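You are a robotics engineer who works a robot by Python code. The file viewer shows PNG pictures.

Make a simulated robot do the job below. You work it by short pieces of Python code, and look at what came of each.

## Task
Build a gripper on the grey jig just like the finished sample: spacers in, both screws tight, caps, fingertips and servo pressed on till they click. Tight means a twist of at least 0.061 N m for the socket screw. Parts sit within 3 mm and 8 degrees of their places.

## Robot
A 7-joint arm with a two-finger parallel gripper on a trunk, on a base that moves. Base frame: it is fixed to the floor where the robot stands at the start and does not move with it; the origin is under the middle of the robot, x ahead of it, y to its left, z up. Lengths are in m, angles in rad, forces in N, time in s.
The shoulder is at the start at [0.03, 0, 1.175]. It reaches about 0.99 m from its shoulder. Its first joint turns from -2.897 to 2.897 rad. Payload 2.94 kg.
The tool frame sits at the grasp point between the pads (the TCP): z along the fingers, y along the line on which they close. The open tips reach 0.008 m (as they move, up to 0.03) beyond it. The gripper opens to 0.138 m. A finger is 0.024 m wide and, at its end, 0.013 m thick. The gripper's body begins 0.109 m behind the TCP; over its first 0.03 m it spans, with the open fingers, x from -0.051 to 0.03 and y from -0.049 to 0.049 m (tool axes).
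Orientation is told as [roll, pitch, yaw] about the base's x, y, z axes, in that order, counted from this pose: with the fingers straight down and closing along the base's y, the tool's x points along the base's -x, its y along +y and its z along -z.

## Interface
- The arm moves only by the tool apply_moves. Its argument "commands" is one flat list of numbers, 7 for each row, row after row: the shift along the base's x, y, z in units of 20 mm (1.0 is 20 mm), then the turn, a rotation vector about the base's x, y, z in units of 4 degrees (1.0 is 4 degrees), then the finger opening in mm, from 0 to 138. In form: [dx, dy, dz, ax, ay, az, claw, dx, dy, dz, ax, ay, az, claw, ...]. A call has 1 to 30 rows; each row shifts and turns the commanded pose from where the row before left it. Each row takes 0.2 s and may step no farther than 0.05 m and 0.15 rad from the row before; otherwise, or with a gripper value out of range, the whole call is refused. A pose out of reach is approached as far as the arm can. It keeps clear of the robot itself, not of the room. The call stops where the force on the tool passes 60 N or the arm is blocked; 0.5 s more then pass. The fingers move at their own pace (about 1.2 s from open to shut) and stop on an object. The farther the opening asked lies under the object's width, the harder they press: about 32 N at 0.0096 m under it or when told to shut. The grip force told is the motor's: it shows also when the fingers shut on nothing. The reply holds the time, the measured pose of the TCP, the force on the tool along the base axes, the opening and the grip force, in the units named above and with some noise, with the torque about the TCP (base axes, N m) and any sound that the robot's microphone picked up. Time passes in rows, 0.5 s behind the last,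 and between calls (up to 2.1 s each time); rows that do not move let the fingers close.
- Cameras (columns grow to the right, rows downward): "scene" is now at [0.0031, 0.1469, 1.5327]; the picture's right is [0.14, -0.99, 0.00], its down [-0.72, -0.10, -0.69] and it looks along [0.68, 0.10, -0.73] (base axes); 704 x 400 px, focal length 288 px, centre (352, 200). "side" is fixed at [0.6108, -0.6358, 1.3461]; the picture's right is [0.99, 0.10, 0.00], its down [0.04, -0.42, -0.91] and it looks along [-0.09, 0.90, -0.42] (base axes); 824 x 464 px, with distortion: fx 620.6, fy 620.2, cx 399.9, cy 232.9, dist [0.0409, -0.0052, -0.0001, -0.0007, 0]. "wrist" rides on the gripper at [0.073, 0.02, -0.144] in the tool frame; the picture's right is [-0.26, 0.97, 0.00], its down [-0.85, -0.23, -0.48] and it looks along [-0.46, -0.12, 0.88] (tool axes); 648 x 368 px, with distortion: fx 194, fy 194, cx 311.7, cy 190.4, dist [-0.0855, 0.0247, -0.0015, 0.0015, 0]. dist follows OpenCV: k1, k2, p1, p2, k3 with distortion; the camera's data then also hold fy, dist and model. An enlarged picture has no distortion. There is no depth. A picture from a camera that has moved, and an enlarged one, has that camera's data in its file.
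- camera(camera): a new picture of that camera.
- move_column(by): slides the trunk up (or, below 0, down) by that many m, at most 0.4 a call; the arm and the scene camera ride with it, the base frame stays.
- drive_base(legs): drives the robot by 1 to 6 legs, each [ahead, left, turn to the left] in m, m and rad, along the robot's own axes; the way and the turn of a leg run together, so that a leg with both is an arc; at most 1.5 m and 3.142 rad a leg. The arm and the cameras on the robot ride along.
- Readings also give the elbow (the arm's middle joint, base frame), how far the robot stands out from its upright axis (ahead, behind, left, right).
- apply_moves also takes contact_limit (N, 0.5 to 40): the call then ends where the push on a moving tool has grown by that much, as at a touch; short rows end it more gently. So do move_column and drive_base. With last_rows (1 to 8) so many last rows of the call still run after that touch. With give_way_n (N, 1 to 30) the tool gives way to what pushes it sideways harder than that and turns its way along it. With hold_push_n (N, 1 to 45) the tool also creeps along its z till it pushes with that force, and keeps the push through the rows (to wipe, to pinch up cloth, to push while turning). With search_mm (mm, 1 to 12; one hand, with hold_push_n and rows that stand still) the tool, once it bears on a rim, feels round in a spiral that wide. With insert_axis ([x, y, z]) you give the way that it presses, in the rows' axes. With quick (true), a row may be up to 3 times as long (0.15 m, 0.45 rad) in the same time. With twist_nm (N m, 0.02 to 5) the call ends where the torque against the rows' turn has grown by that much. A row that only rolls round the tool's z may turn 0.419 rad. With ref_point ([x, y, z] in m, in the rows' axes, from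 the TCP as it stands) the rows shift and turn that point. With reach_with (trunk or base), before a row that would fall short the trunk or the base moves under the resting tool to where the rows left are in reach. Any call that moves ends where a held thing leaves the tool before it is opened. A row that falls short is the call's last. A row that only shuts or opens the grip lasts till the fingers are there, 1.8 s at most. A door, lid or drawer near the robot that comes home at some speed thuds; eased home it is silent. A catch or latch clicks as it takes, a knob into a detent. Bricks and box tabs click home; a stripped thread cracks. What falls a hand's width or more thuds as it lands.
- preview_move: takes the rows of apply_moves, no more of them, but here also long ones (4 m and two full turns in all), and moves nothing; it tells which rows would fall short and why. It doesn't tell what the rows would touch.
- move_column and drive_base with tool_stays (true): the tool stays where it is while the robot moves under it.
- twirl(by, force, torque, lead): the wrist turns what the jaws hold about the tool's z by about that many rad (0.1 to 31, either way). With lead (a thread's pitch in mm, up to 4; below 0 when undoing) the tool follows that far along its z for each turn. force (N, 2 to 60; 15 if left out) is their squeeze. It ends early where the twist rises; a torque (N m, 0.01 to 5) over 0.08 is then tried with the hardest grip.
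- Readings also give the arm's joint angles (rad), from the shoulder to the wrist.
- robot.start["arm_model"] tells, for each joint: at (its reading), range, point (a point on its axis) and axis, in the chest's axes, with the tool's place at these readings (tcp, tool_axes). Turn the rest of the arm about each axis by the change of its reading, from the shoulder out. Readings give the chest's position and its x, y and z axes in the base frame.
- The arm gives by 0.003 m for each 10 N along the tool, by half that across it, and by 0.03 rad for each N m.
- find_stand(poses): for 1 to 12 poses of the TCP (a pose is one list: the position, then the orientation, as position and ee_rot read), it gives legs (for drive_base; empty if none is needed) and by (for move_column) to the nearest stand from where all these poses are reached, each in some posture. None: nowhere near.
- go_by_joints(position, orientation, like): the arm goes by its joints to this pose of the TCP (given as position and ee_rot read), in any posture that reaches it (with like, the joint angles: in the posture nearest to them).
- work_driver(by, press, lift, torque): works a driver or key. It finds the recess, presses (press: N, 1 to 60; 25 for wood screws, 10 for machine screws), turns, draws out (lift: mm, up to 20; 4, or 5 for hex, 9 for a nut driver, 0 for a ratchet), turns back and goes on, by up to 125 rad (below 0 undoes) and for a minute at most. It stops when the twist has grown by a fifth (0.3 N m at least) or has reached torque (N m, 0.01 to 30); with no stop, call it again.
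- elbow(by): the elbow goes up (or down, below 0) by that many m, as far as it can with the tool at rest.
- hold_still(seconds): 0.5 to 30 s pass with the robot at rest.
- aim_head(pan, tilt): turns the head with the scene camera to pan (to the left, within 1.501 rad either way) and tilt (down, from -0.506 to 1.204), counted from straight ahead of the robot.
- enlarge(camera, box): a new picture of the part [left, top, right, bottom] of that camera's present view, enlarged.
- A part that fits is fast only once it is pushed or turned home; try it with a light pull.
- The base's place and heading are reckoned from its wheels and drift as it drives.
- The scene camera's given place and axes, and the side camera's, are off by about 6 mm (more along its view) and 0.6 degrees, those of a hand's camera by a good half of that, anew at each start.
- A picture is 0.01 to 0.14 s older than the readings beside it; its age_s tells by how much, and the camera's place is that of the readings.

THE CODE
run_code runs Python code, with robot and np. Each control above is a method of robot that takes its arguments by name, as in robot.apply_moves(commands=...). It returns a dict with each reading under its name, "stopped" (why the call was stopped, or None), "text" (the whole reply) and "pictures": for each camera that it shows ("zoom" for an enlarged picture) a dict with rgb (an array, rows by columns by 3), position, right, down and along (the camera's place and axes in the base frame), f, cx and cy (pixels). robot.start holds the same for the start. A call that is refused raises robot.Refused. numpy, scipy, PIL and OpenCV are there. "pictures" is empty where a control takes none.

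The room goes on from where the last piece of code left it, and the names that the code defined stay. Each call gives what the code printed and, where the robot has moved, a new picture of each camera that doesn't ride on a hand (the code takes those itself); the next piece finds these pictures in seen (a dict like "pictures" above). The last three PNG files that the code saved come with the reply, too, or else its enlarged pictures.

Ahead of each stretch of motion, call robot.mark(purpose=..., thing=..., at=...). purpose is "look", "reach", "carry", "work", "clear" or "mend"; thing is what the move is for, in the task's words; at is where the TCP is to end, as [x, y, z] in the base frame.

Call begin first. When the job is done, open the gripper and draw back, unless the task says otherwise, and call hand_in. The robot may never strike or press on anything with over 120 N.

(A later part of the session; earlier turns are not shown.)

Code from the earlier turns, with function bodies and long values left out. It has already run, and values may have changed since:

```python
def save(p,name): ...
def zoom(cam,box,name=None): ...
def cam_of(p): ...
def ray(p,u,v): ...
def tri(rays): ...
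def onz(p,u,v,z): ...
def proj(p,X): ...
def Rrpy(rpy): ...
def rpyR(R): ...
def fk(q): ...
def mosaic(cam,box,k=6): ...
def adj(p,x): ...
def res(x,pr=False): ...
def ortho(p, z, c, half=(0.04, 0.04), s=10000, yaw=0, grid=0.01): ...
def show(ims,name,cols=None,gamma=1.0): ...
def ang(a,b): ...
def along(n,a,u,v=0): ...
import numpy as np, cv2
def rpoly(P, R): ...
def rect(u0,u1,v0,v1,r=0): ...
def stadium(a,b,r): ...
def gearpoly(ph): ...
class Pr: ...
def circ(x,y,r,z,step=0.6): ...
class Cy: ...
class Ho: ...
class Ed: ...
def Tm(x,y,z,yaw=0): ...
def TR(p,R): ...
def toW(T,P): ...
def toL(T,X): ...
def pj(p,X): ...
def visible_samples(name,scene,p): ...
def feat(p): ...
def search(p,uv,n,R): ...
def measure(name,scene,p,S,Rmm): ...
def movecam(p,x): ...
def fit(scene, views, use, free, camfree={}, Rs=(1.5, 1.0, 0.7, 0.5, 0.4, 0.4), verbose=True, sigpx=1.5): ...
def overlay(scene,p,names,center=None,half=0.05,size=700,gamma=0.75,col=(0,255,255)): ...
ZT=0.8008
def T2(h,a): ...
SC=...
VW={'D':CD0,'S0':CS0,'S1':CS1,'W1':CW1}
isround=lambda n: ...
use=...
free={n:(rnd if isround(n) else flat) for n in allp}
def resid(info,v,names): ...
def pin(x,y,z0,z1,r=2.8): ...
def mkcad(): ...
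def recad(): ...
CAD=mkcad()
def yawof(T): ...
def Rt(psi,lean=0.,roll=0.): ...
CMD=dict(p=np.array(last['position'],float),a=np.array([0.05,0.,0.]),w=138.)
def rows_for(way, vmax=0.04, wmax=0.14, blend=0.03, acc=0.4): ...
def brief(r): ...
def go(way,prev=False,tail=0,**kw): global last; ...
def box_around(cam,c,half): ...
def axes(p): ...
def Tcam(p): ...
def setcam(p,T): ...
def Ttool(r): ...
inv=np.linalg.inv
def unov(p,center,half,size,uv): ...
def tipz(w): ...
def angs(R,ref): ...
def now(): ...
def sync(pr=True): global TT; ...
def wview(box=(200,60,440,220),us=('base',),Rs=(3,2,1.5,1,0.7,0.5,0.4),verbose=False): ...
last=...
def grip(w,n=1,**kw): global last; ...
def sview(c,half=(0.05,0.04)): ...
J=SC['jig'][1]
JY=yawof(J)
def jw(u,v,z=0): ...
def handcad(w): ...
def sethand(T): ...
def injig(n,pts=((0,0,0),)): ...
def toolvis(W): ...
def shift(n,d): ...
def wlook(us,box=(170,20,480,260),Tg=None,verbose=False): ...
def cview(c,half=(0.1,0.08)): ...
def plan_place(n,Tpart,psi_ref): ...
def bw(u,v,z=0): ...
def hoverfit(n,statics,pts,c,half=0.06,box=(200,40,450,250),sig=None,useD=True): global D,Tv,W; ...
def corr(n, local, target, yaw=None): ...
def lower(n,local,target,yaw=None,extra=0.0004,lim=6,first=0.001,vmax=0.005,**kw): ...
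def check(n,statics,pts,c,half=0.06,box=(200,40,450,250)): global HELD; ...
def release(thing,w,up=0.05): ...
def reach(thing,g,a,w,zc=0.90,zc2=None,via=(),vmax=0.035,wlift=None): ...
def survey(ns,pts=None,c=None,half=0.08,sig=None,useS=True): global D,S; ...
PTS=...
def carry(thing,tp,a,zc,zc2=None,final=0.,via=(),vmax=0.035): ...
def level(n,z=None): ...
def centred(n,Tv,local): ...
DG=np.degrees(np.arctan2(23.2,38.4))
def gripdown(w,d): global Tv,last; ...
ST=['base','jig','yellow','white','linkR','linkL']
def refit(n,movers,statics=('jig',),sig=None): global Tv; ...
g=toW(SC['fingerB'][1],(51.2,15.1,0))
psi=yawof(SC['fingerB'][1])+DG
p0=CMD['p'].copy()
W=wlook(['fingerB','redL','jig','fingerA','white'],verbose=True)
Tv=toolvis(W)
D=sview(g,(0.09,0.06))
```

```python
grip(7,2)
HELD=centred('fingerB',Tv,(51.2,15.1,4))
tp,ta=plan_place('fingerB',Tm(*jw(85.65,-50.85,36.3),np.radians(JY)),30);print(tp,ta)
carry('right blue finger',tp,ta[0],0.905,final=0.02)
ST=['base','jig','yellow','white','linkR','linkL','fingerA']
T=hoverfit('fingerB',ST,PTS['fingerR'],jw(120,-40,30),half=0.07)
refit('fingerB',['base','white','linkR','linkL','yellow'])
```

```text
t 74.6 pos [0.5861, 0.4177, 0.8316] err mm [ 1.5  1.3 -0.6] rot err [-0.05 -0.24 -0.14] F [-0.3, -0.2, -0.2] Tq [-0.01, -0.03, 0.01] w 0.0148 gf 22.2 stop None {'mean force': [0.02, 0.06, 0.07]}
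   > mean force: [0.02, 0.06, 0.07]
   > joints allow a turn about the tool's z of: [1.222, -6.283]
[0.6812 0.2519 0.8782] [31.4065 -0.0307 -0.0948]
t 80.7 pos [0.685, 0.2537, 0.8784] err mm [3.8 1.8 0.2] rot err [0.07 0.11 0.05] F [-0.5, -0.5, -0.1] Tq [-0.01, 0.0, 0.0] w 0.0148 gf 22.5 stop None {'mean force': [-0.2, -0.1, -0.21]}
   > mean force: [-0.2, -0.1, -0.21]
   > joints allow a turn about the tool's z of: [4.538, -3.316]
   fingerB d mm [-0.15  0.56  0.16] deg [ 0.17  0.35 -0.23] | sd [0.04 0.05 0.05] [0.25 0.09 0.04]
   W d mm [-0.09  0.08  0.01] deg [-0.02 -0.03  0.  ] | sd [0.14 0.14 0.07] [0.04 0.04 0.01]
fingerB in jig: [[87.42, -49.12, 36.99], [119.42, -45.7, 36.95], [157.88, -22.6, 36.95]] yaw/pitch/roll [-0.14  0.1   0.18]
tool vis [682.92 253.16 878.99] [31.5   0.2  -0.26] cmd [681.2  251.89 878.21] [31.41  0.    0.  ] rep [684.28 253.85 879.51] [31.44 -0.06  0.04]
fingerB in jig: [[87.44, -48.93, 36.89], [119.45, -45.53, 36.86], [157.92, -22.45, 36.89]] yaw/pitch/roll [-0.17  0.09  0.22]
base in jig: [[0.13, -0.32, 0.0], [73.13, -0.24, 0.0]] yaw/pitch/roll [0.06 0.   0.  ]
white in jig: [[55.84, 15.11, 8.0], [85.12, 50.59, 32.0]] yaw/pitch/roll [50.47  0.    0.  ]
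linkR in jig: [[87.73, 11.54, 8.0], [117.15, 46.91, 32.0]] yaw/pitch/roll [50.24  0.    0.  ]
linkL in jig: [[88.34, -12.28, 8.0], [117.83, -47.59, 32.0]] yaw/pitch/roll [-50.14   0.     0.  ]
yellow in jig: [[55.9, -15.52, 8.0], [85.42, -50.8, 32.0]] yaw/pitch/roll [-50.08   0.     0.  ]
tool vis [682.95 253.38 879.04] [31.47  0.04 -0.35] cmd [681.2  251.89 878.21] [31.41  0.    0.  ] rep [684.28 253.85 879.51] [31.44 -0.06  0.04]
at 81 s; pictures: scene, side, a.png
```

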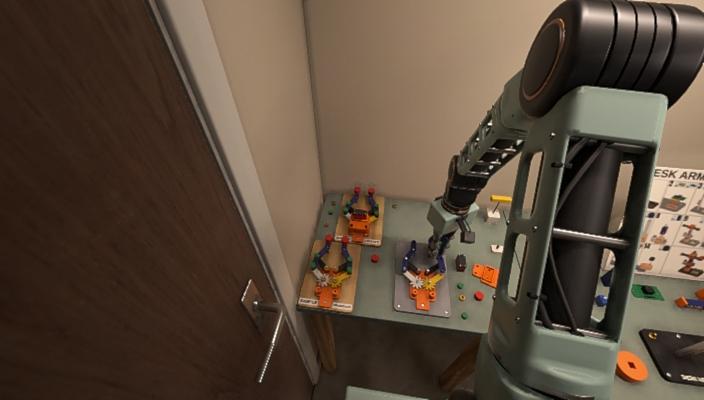

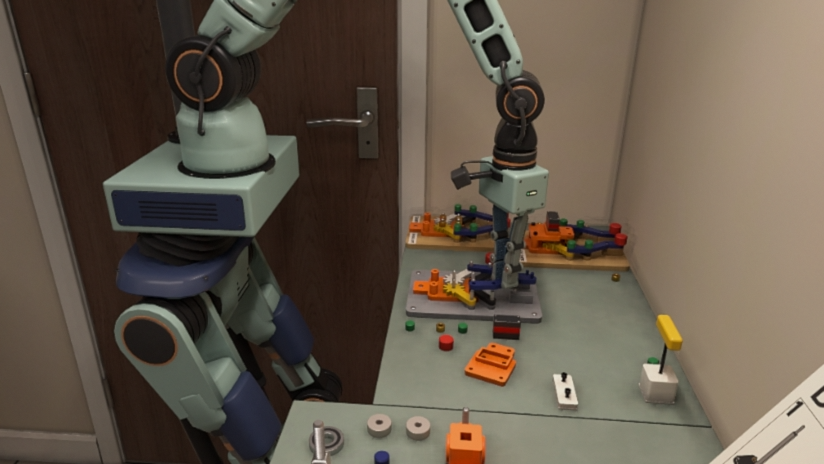

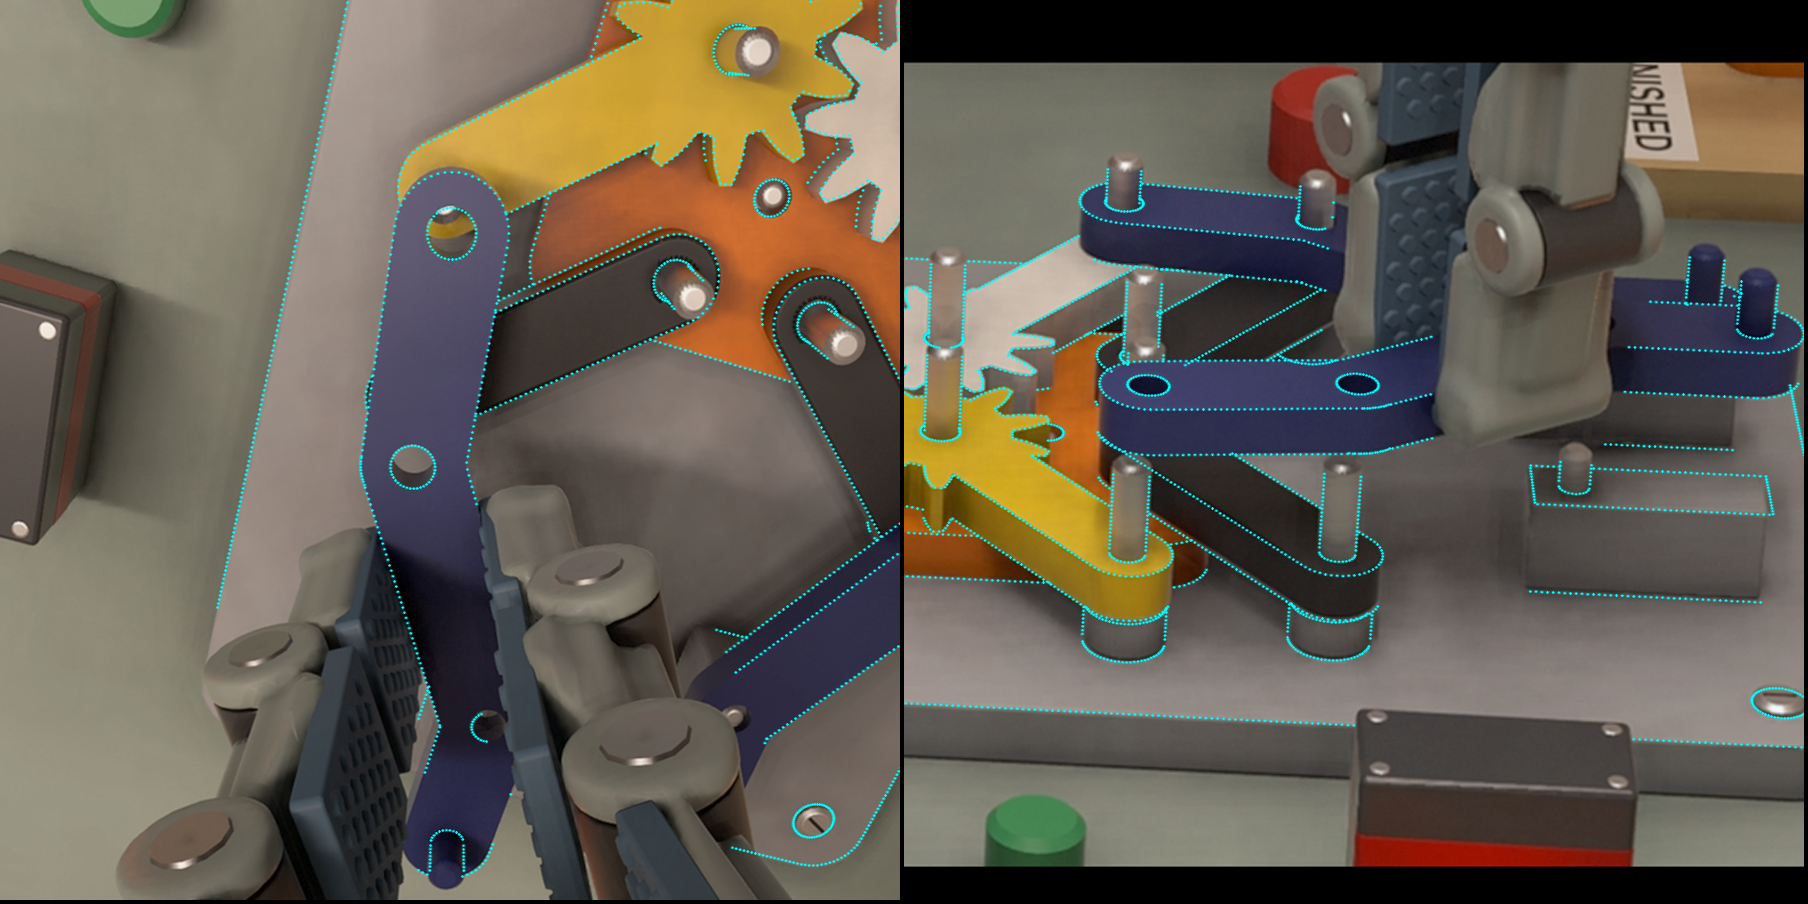

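```python
HELD=inv(Tv)@SC['fingerB'][1]
lower('fingerB',(32,3.5,0),jw(117.65,-47.35,16),JY+0.1,first=0.0025,extra=0.0002,vmax=0.004)
T=hoverfit('fingerB',ST,PTS['fingerR'],jw(120,-40,20),half=0.07)
```

```text
correction [ -1.83  -1.75 -20.86] 0.27
t 82.7 pos [0.682, 0.2527, 0.8561] err mm [ 2.6  2.6 -1.1] rot err [ 0.07  0.11 -0.22] F [0.3, -0.3, 2.9] Tq [-0.01, 0.02, 0.0] w 0.0148 gf 22.0 stop None {}
   > joints allow a turn about the tool's z of: [4.538, -3.316]
   fingerB d mm [-0.13 -0.03 -0.15] deg [-0.16 -0.09 -0.06] | sd [0.04 0.05 0.06] [0.28 0.11 0.04]
   W d mm [-0.05 -0.02 -0.02] deg [ 0.01 -0.01 -0.  ] | sd [0.12 0.11 0.06] [0.03 0.04 0.01]
fingerB in jig: [[85.54, -50.61, 16.09], [117.55, -47.25, 16.09], [156.05, -24.21, 16.1]] yaw/pitch/roll [-0.25  0.    0.04]
tool vis [681.18 251.71 858.39] [31.45  0.04 -0.36] cmd [679.37 250.14 857.15] [31.68  0.    0.  ] rep [682.79 252.35 858.37] [31.45 -0.09  0.05]
at 83 s; pictures: scene, side, a.png
```

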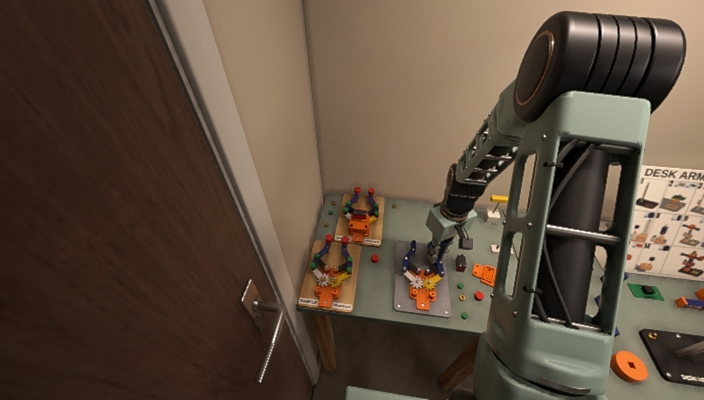

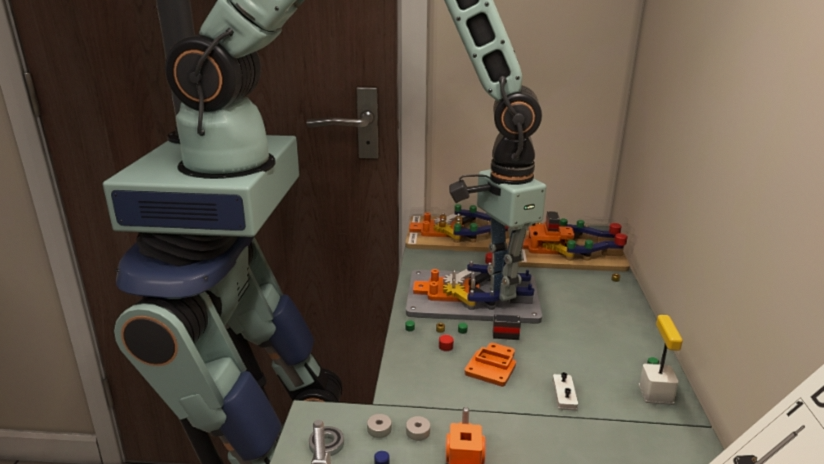

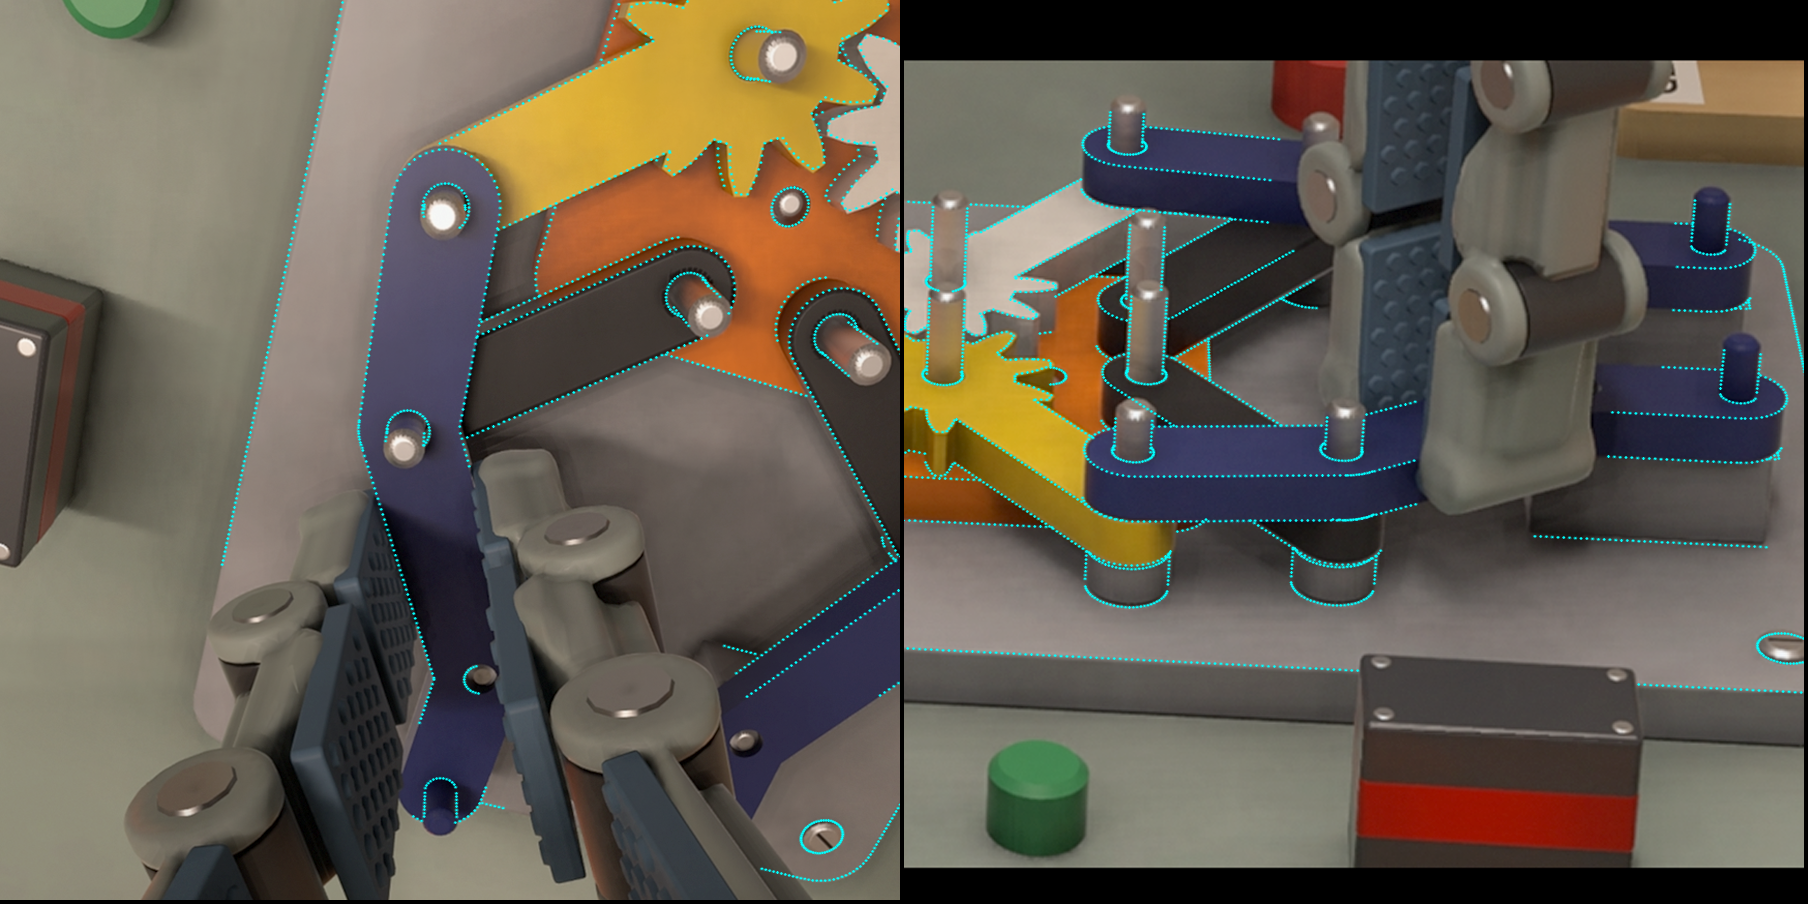

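```python
class Rd:
    def __init__(s,r,z0,z1,ch,rim=1.,wb=0.4): s.__dict__.update(r=r,z0=z0,z1=z1,ch=ch,rim=rim,wb=wb)
    def inside(s,X): return (X[...,2]>s.z0+.02)&(X[...,2]<s.z1-.05)&(np.hypot(X[...,0],X[...,1])<np.minimum(s.r,s.r-s.ch+(s.z1-X[...,2]))-.15)
    def samples(s,c):
        o=[];d=c[:2];D=np.linalg.norm(d);L=np.linalg.norm(c-[0,0,s.z1]);el=np.arctan2(c[2]-s.z1,D)
        P,T=circ(0,0,s.r,s.z1-s.ch,0.4);f=(P[:,:2]/s.r)@d/D;k=f*np.cos(el)+np.sin(el)>0.05
        o.append((P[k&(f<0)],T[k&(f<0)],1.,'far'))
        if s.rim: o.append((P[f>=0],T[f>=0],s.rim,'rim'))
        P2,T2=circ(0,0,s.r-s.ch,s.z1,0.4);f2=(P2[:,:2]/(s.r-s.ch))@d/D;k2=f2*np.cos(el)+np.sin(el)<-0.05
        o.append((P2[k2],T2[k2],1.,'top'))
        Pb=P.copy();Pb[:,2]=s.z0;k=f>0.1+s.r/D;o.append((Pb[k],T[k],s.wb,'bot'))
        if D>s.r*1.2:
            a=np.arctan2(d[1],d[0]);b=np.arccos(s.r/D);z=np.arange(s.z0+.7,s.z1-s.ch-.3,0.4/max(0.3,D/L))
            for sg in (1,-1): o.append((np.c_[np.full(len(z),s.r*np.cos(a+sg*b)),np.full(len(z),s.r*np.sin(a+sg*b)),z],np.tile([0,0,1.*sg],(len(z),1)),1.,'sil'))
        return o
CAD['spacer']=[Rd(7,0,9.6,0.4,rim=0.3),Ho(0,0,3.35,9.3,0.3)];CAD['cap']=[Rd(7.5,0,11.5,1.5)];CAD['tip']=[Rd(11,0,15.5,1.5)];CAD['screw']=[Rd(3.95,-5.3,0,0.35,rim=0.2),Cy(0,0,2.3,-11,-5.3,wt=0,wb=0)]
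recad()
def handcad(w):
    h=w/2;tz=tipz(w)*1e3;c=[]
    for s in (1,-1):
        for (x,y0,y1,z0,z1) in ((11.8,0.3,3,tz-72,tz+0.5),(12.8,3,14.5,tz-75,tz+0.5),(15,5,24,tz-47,tz-28),(15,5,25,tz-88,tz-68)):
            a,b=sorted((s*(h+y0),s*(h+y1)));c.append(Pr(rect(-x,x,a,b),z0,z1,edges=False))
        a,b=sorted((s*min(h+2,18),s*max(h+24,42)));c.append(Pr(rect(-13,13,a,b),-125,tz-86,edges=False))
    c.append(Pr(rect(-51,31,-56,56),-185,-107,edges=False));c.append(Pr(rect(-42,42,-42,42,20),-320,-185,edges=False))
    return c
rn=[n for n in SC if isround(n)]
S0={n:SC[n] for n in rn}
info=fit(S0,VW,{v:[n for n in use[v] if n in rn] for v in VW},{n:free[n] for n in rn},{},Rs=(1.2,1,0.7,0.5,0.4))
resid(info,'D',rn);resid(info,'W1',rn)
show([overlay(S0,VW[v],[n],S0[n][1][:3,3]+[0,0,0.005],0.016,350) for v in ('D','W1','S1') for n in ('spN','capN2','redR','spL2','capL')],'a.png',5)
```

```text
spN d mm [-0.05  0.22  0.  ] deg [0. 0. 0.] | sd [0.05 0.06 0.  ] [0. 0. 0.]
   spF d mm [-0.03  0.08  0.  ] deg [0. 0. 0.] | sd [0.06 0.07 0.  ] [0. 0. 0.]
   spL1 d mm [-0.1   0.11  0.  ] deg [0. 0. 0.] | sd [0.09 0.08 0.  ] [0. 0. 0.]
   spL2 d mm [-0.07  0.05  0.  ] deg [0. 0. 0.] | sd [0.1  0.08 0.  ] [0. 0. 0.]
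   capN1 d mm [-0.17 -0.03  0.  ] deg [0. 0. 0.] | sd [0.04 0.04 0.  ] [0. 0. 0.]
   capN2 d mm [-0.17  0.04  0.  ] deg [0. 0. 0.] | sd [0.04 0.05 0.  ] [0. 0. 0.]
   capF d mm [0.1  0.03 0.  ] deg [0. 0. 0.] | sd [0.09 0.06 0.  ] [0. 0. 0.]
   capL d mm [-0.02  0.08  0.  ] deg [0. 0. 0.] | sd [0.07 0.07 0.  ] [0. 0. 0.]
   redR d mm [-0.12  0.1   0.  ] deg [0. 0. 0.] | sd [0.03 0.04 0.  ] [0. 0. 0.]
   redL d mm [-0.02  0.1   0.  ] deg [0. 0. 0.] | sd [0.04 0.04 0.  ] [0. 0. 0.]
   scr1 d mm [-0.01  0.02  0.02] deg [0. 0. 0.] | sd [0.06 0.09 0.1 ] [0. 0. 0.]
   scr2 d mm [-0.01  0.01 -0.03] deg [0. 0. 0.] | sd [0.05 0.09 0.1 ] [0. 0. 0.]
D spN 0bot:0.23(0.20) 0far:-0.03(0.04) 0rim:0.17(0.11) 0sil:0.10(0.06) 0top:-0.11(0.03)
D spF 0bot:0.33(0.16) 0far:0.03(0.11) 0rim:0.18(0.16) 0sil:0.15(0.17) 0top:-0.15(0.03)
D capN1 0bot:0.40(0.07) 0far:-0.11(0.17) 0rim:0.43(0.27) 0sil:0.12(0.13) 0top:-0.42(0.04)
D capN2 0bot:0.35(0.07) 0far:-0.10(0.16) 0rim:0.37(0.24) 0sil:0.13(0.13) 0top:-0.38(0.04)
D redR 0bot:0.36(0.08) 0far:-0.10(0.16) 0rim:0.37(0.22) 0sil:0.11(0.11) 0top:-0.35(0.04)
D redL 0bot:0.19(0.13) 0far:0.01(0.22) 0rim:0.25(0.21) 0sil:0.14(0.23) 0top:-0.26(0.09)
D scr1 0bot:0.16(0.05) 0far:0.04(0.02) 0rim:0.09(0.19) 0sil:-0.01(0.02) 0top:0.02(0.02) 1sil:0.03(0.04)
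D scr2 0bot:0.19(0.19) 0far:0.05(0.02) 0rim:0.10(0.20) 0sil:-0.00(0.01) 0top:0.03(0.02) 1sil:0.02(0.03)
W1 spN 0bot:0.02(0.11) 0far:0.36(0.20) 0rim:0.56(0.18) 0sil:0.40(0.31) 1hole:-0.31(0.14)
W1 spF 0bot:0.44(0.09) 0far:0.09(0.12) 0rim:0.01(0.20) 0sil:0.10(0.21) 0top:0.07(0.04)
W1 spL1 0bot:0.45(0.07) 0far:0.10(0.04) 0rim:0.15(0.16) 0sil:0.19(0.27) 0top:-0.08(0.11)
W1 spL2 0far:0.10(0.07) 0rim:0.13(0.19) 0sil:0.18(0.19) 0top:-0.09(0.09)
W1 capN1 0bot:0.04(0.04) 0far:0.07(0.03) 0rim:-0.03(0.13) 0sil:-0.01(0.13)
W1 capN2 0bot:0.06(0.05) 0far:0.09(0.05) 0rim:-0.02(0.12) 0sil:0.10(0.10)
W1 capF 0bot:0.24(0.04) 0far:0.08(0.05) 0rim:0.09(0.20) 0sil:0.16(0.07) 0top:-0.04(0.02)
W1 capL 0bot:0.18(0.12) 0far:0.08(0.13) 0rim:0.17(0.24) 0sil:0.20(0.13) 0top:-0.21(0.08)
W1 redR 0bot:0.18(0.05) 0far:0.10(0.08) 0rim:-0.01(0.12) 0sil:0.08(0.08)
W1 redL 0bot:0.18(0.03) 0far:-0.03(0.10) 0rim:0.06(0.15) 0sil:0.13(0.04)
W1 scr1 0bot:0.20(0.18) 0far:0.09(0.07) 0rim:0.02(0.23) 0sil:0.13(0.04) 1sil:0.09(0.06)
W1 scr2 0bot:0.21(0.23) 0far:0.07(0.08) 0rim:0.02(0.27) 0sil:0.15(0.04) 1sil:0.11(0.05)
at 83 s; pictures: a.png
```

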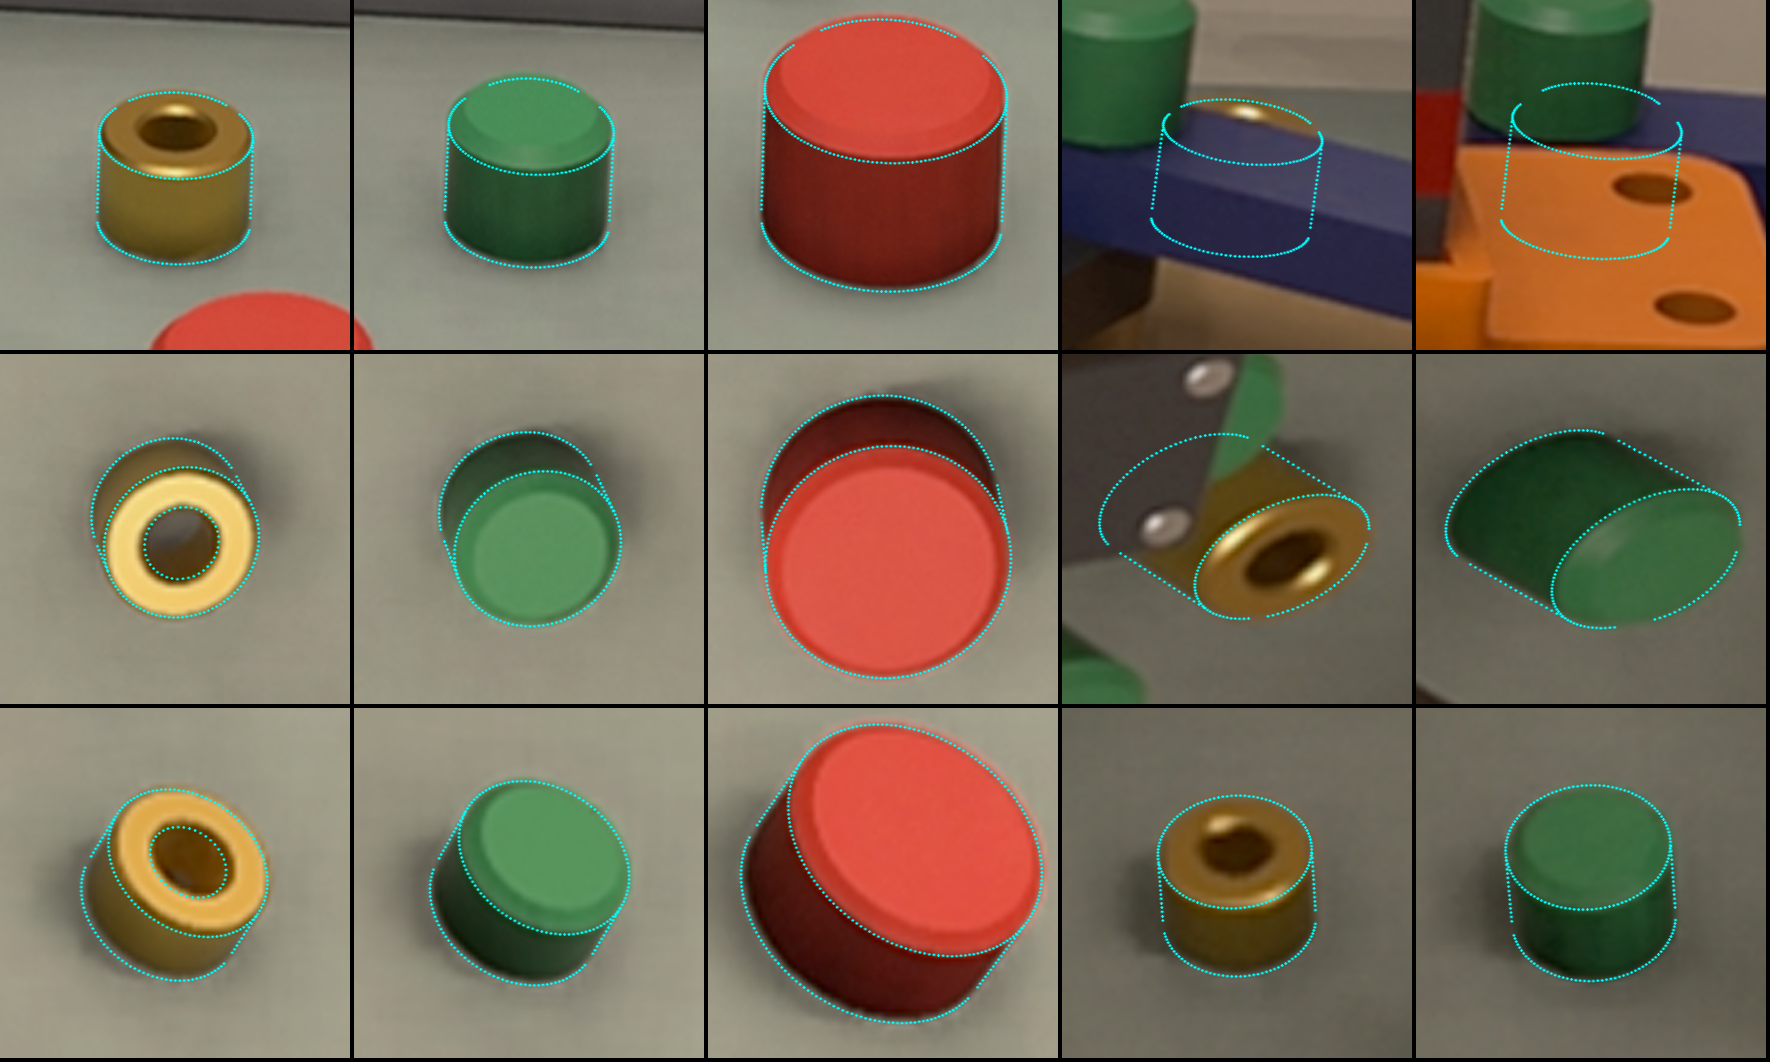

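```python
CAD['spacer']=[Rd(6.88,0,9.75,0.45,rim=0.3,wb=0.25),Ho(0,0,3.45,9.45,0.25)];CAD['cap']=[Rd(7.42,0,12,1.5,wb=0.3)];CAD['tip']=[Rd(10.92,0,16,1.5,wb=0.3)]
for n in rn: SC[n]=S0[n]
recad()
release('right blue finger',21);level('fingerB',16)
CMD['p']+=np.array([0.0014,0.0014,0.0005])
g=SC['spN'][1][:3,3]+[0,0,0.002+tipz(14)]
reach('spacer',g,31.5,22,zc=0.895,zc2=0.885)
def atpick(n,us,half=0.08):
    global W,D,Tv
    W=wlook([n]+us);Tv=toolvis(W);c=SC[n][1][:3,3]
    D=sview(c+[0,0,0.02],(0.09,0.05))
    show([overlay(SC,W,[n]+us,c,half,600),overlay(SC,D,[n],c+[0,0,0.015],0.05,600)],'a.png')
    print('part in tool',np.round(toL(Tv,c),2))
atpick('spN',['capN1','capN2','redR','jig','base'])
```

```text
t 83.5 pos [0.6815, 0.2525, 0.8554] err mm [ 2.1  2.4 -1.8] rot err [ 0.07  0.11 -0.22] F [1.5, 0.0, -0.3] Tq [0.01, -0.05, 0.0] w 0.0213 gf 0.0 stop None {'mean force': [-0.01, 0.1, 0.45]}
   > mean force: [-0.01, 0.1, 0.45]
   > joints allow a turn about the tool's z of: [4.538, -3.316]
t 85.6 pos [0.585, 0.1816, 0.8301] err mm [ 0.6 -0.7 -2.2] rot err [ 0.07  0.11 -0.04] F [-0.1, -0.4, -0.1] Tq [0.03, -0.02, 0.04] w 0.0213 gf 0.1 stop None {'mean force': [0.15, 0.14, 0.35]}
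   > mean force: [0.15, 0.14, 0.35]
   > joints allow a turn about the tool's z of: [4.887, -3.316]
tool vis [584.64 181.83 831.46] [31.55 -0.03 -0.09] cmd [584.37 182.3  832.28] [31.5  0.   0. ] rep [585.75 182.47 831.15] [31.51 -0.11  0.04]
part in tool [-0.03  0.59 30.66]
at 86 s; pictures: scene, side, a.png
```

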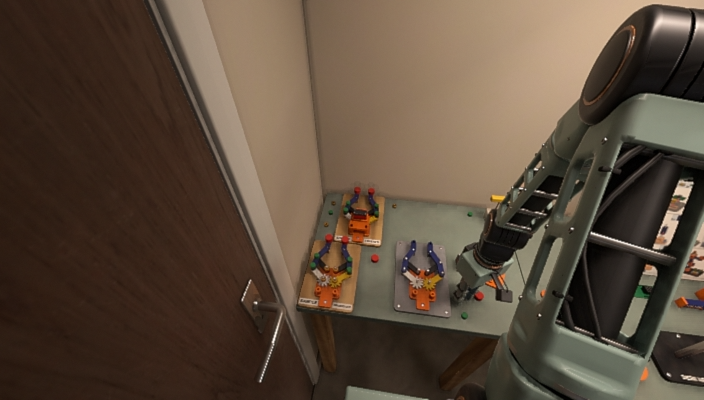

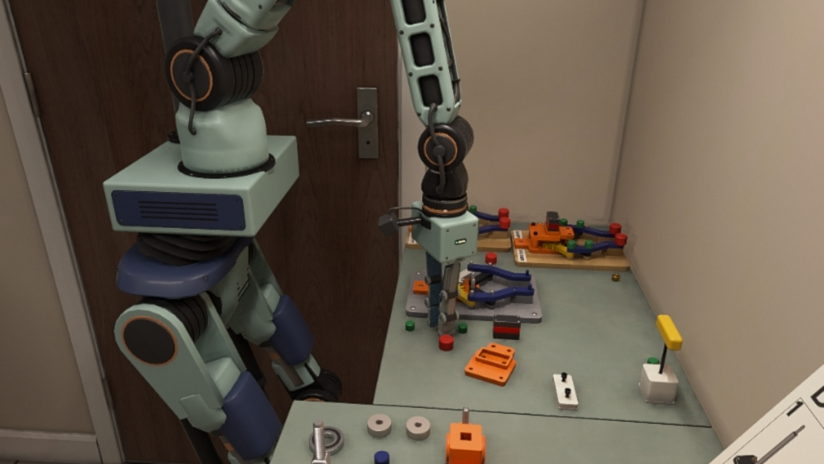

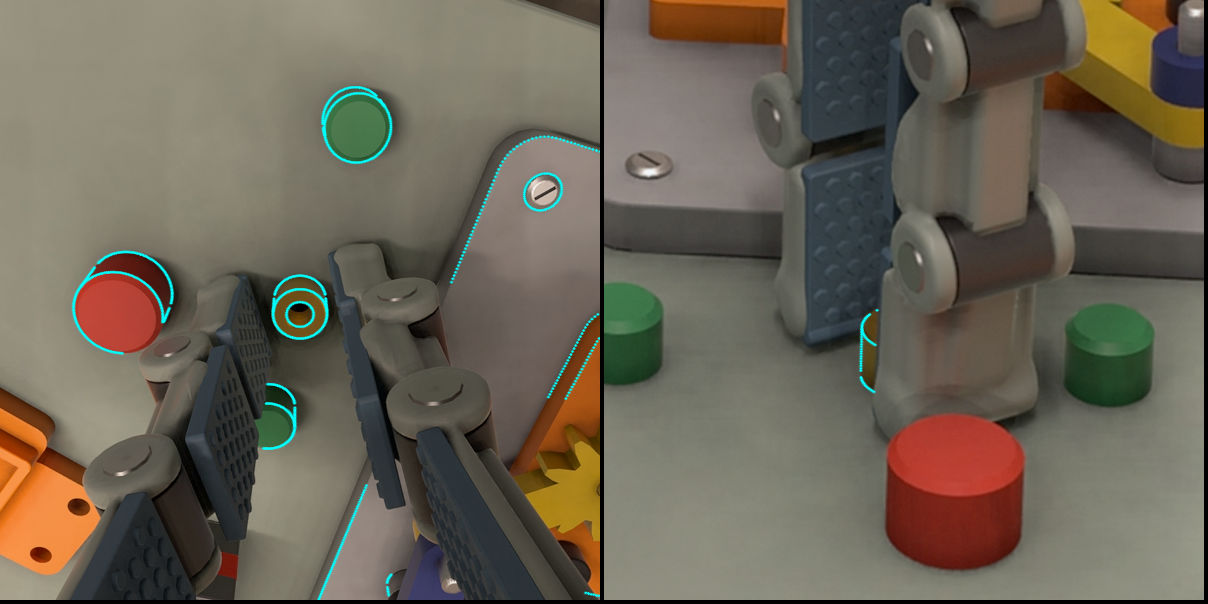

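```python
def heldround(n):
    H=centred(n,Tv,(0,0,5));return H
def place_round(X,a):
    # tool position that puts the held round part's origin at X with tool angles a
    R=Rt(*np.r_[np.atleast_1d(a),0,0][:3]);return np.array(X)-R@HELD[:3,3]
grip(6,2);HELD=heldround('spN')
tp=place_round(bw(56,15.5,36),90)
carry('spacer',tp,90,0.895,final=0.02)
ST=['base','jig','yellow','white','linkR','linkL','fingerA','fingerB']
rsig=[.002]*3+[.02,.02,0]
T=hoverfit('spN',ST,((0,0,0),(0,0,9.7)),jw(56,10,30),half=0.04,sig=rsig);print(toL(J,bw(56,15.5,32)))
```

```text
t 86.8 pos [0.585, 0.1816, 0.8301] err mm [ 0.6 -0.7 -2.2] rot err [ 0.07  0.11 -0.04] F [-0.4, -0.5, 0.1] Tq [0.0, -0.02, -0.03] w 0.013 gf 17.1 stop None {'mean force': [0.04, 0.01, -0.13]}
   > mean force: [0.04, 0.01, -0.13]
   > joints allow a turn about the tool's z of: [4.887, -3.316]
t 89.5 pos [0.6034, 0.3033, 0.8771] err mm [ 1.7  0.1 -0.4] rot err [-0.06 -0.23  0.01] F [0.2, 0.4, 0.2] Tq [0.04, 0.01, -0.01] w 0.013 gf 17.4 stop None {'mean force': [0.27, -0.22, -0.14]}
   > mean force: [0.27, -0.22, -0.14]
   > joints allow a turn about the tool's z of: [5.585, -2.618]
   spN d mm [-0.39  0.08  0.51] deg [ 0.02 -1.1   0.  ] | sd [0.1  0.11 0.11] [0.59 0.74 0.  ]
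   W d mm [-0.04  0.01 -0.  ] deg [-0.   -0.01 -0.  ] | sd [0.1  0.13 0.05] [0.04 0.03 0.01]
spN in jig: [[56.24, 15.53, 36.15], [55.99, 15.52, 45.85]] yaw/pitch/roll [58.09 -0.79 -1.23]
tool vis [601.99 303.43 877.1 ] [90.03 -0.02 -0.46] cmd [601.72 303.21 877.46] [90.  0.  0.] rep [602.24 304.25 877.44] [89.98 -0.14 -0.33]
[56.1128 15.2398 32.    ]
at 90 s; pictures: scene, side, a.png
```

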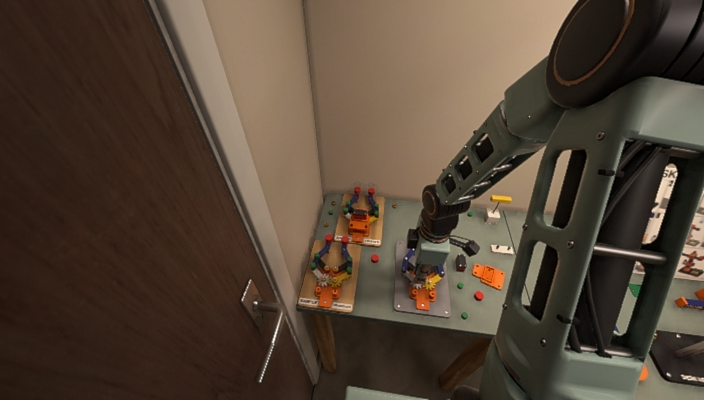

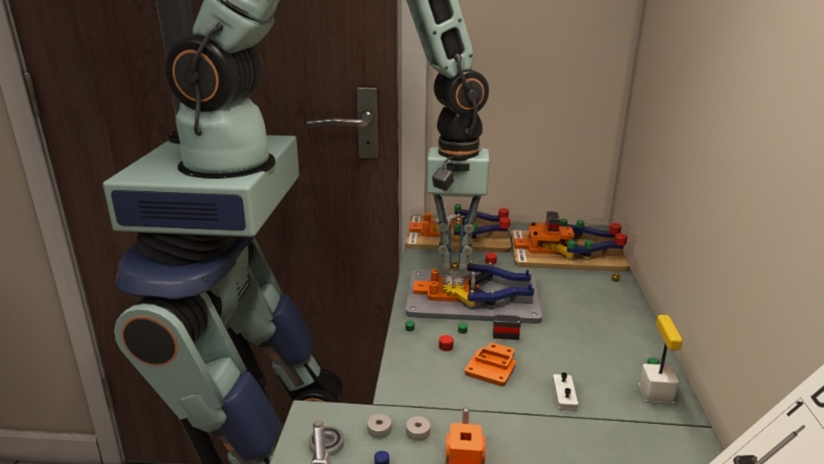

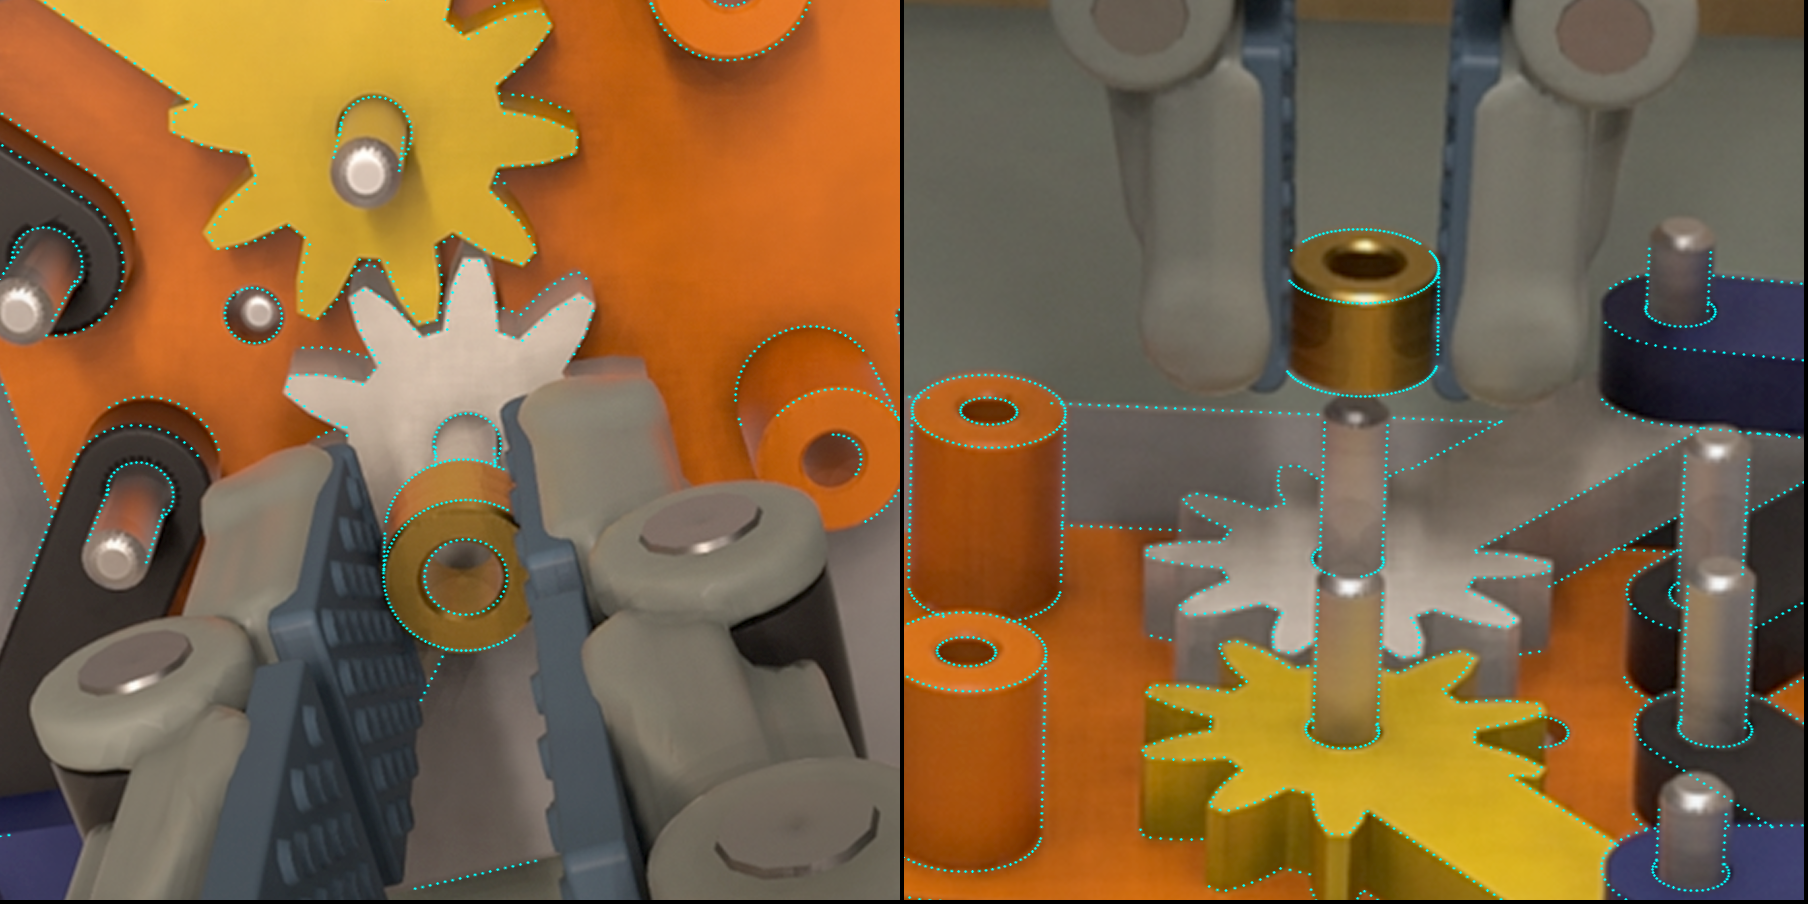

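```python
HELD=inv(Tv)@SC['spN'][1]
lower('spN',(0,0,2),bw(56,15.5,18),None,first=0.002,extra=0.0,vmax=0.005)
T=hoverfit('spN',ST,((0,0,0),(0,0,9.7)),jw(56,10,20),half=0.04,sig=rsig)
```

```text
correction [ -0.08  -0.29 -20.15] 0.0
t 91.2 pos [0.6032, 0.3015, 0.8557] err mm [ 1.6 -1.4 -1.6] rot err [-0.06 -0.23 -0.1 ] F [0.4, 0.1, 1.8] Tq [0.03, 0.01, -0.01] w 0.013 gf 17.3 stop None {}
   > joints allow a turn about the tool's z of: [5.585, -2.618]
   spN d mm [ 0.25 -0.07  0.15] deg [0.3  0.32 0.  ] | sd [0.09 0.11 0.13] [0.58 0.66 0.  ]
   W d mm [-0.01  0.03  0.01] deg [-0.01 -0.    0.  ] | sd [0.09 0.11 0.05] [0.04 0.03 0.01]
spN in jig: [[56.4, 14.74, 16.4], [56.22, 14.68, 26.1]] yaw/pitch/roll [57.99 -0.86 -0.75]
tool vis [601.93 302.71 857.2 ] [89.94 -0.02 -0.41] cmd [601.65 302.92 857.31] [90.  0.  0.] rep [602.24 302.16 857.13] [89.87 -0.04 -0.23]
at 91 s; pictures: scene, side, a.png
```

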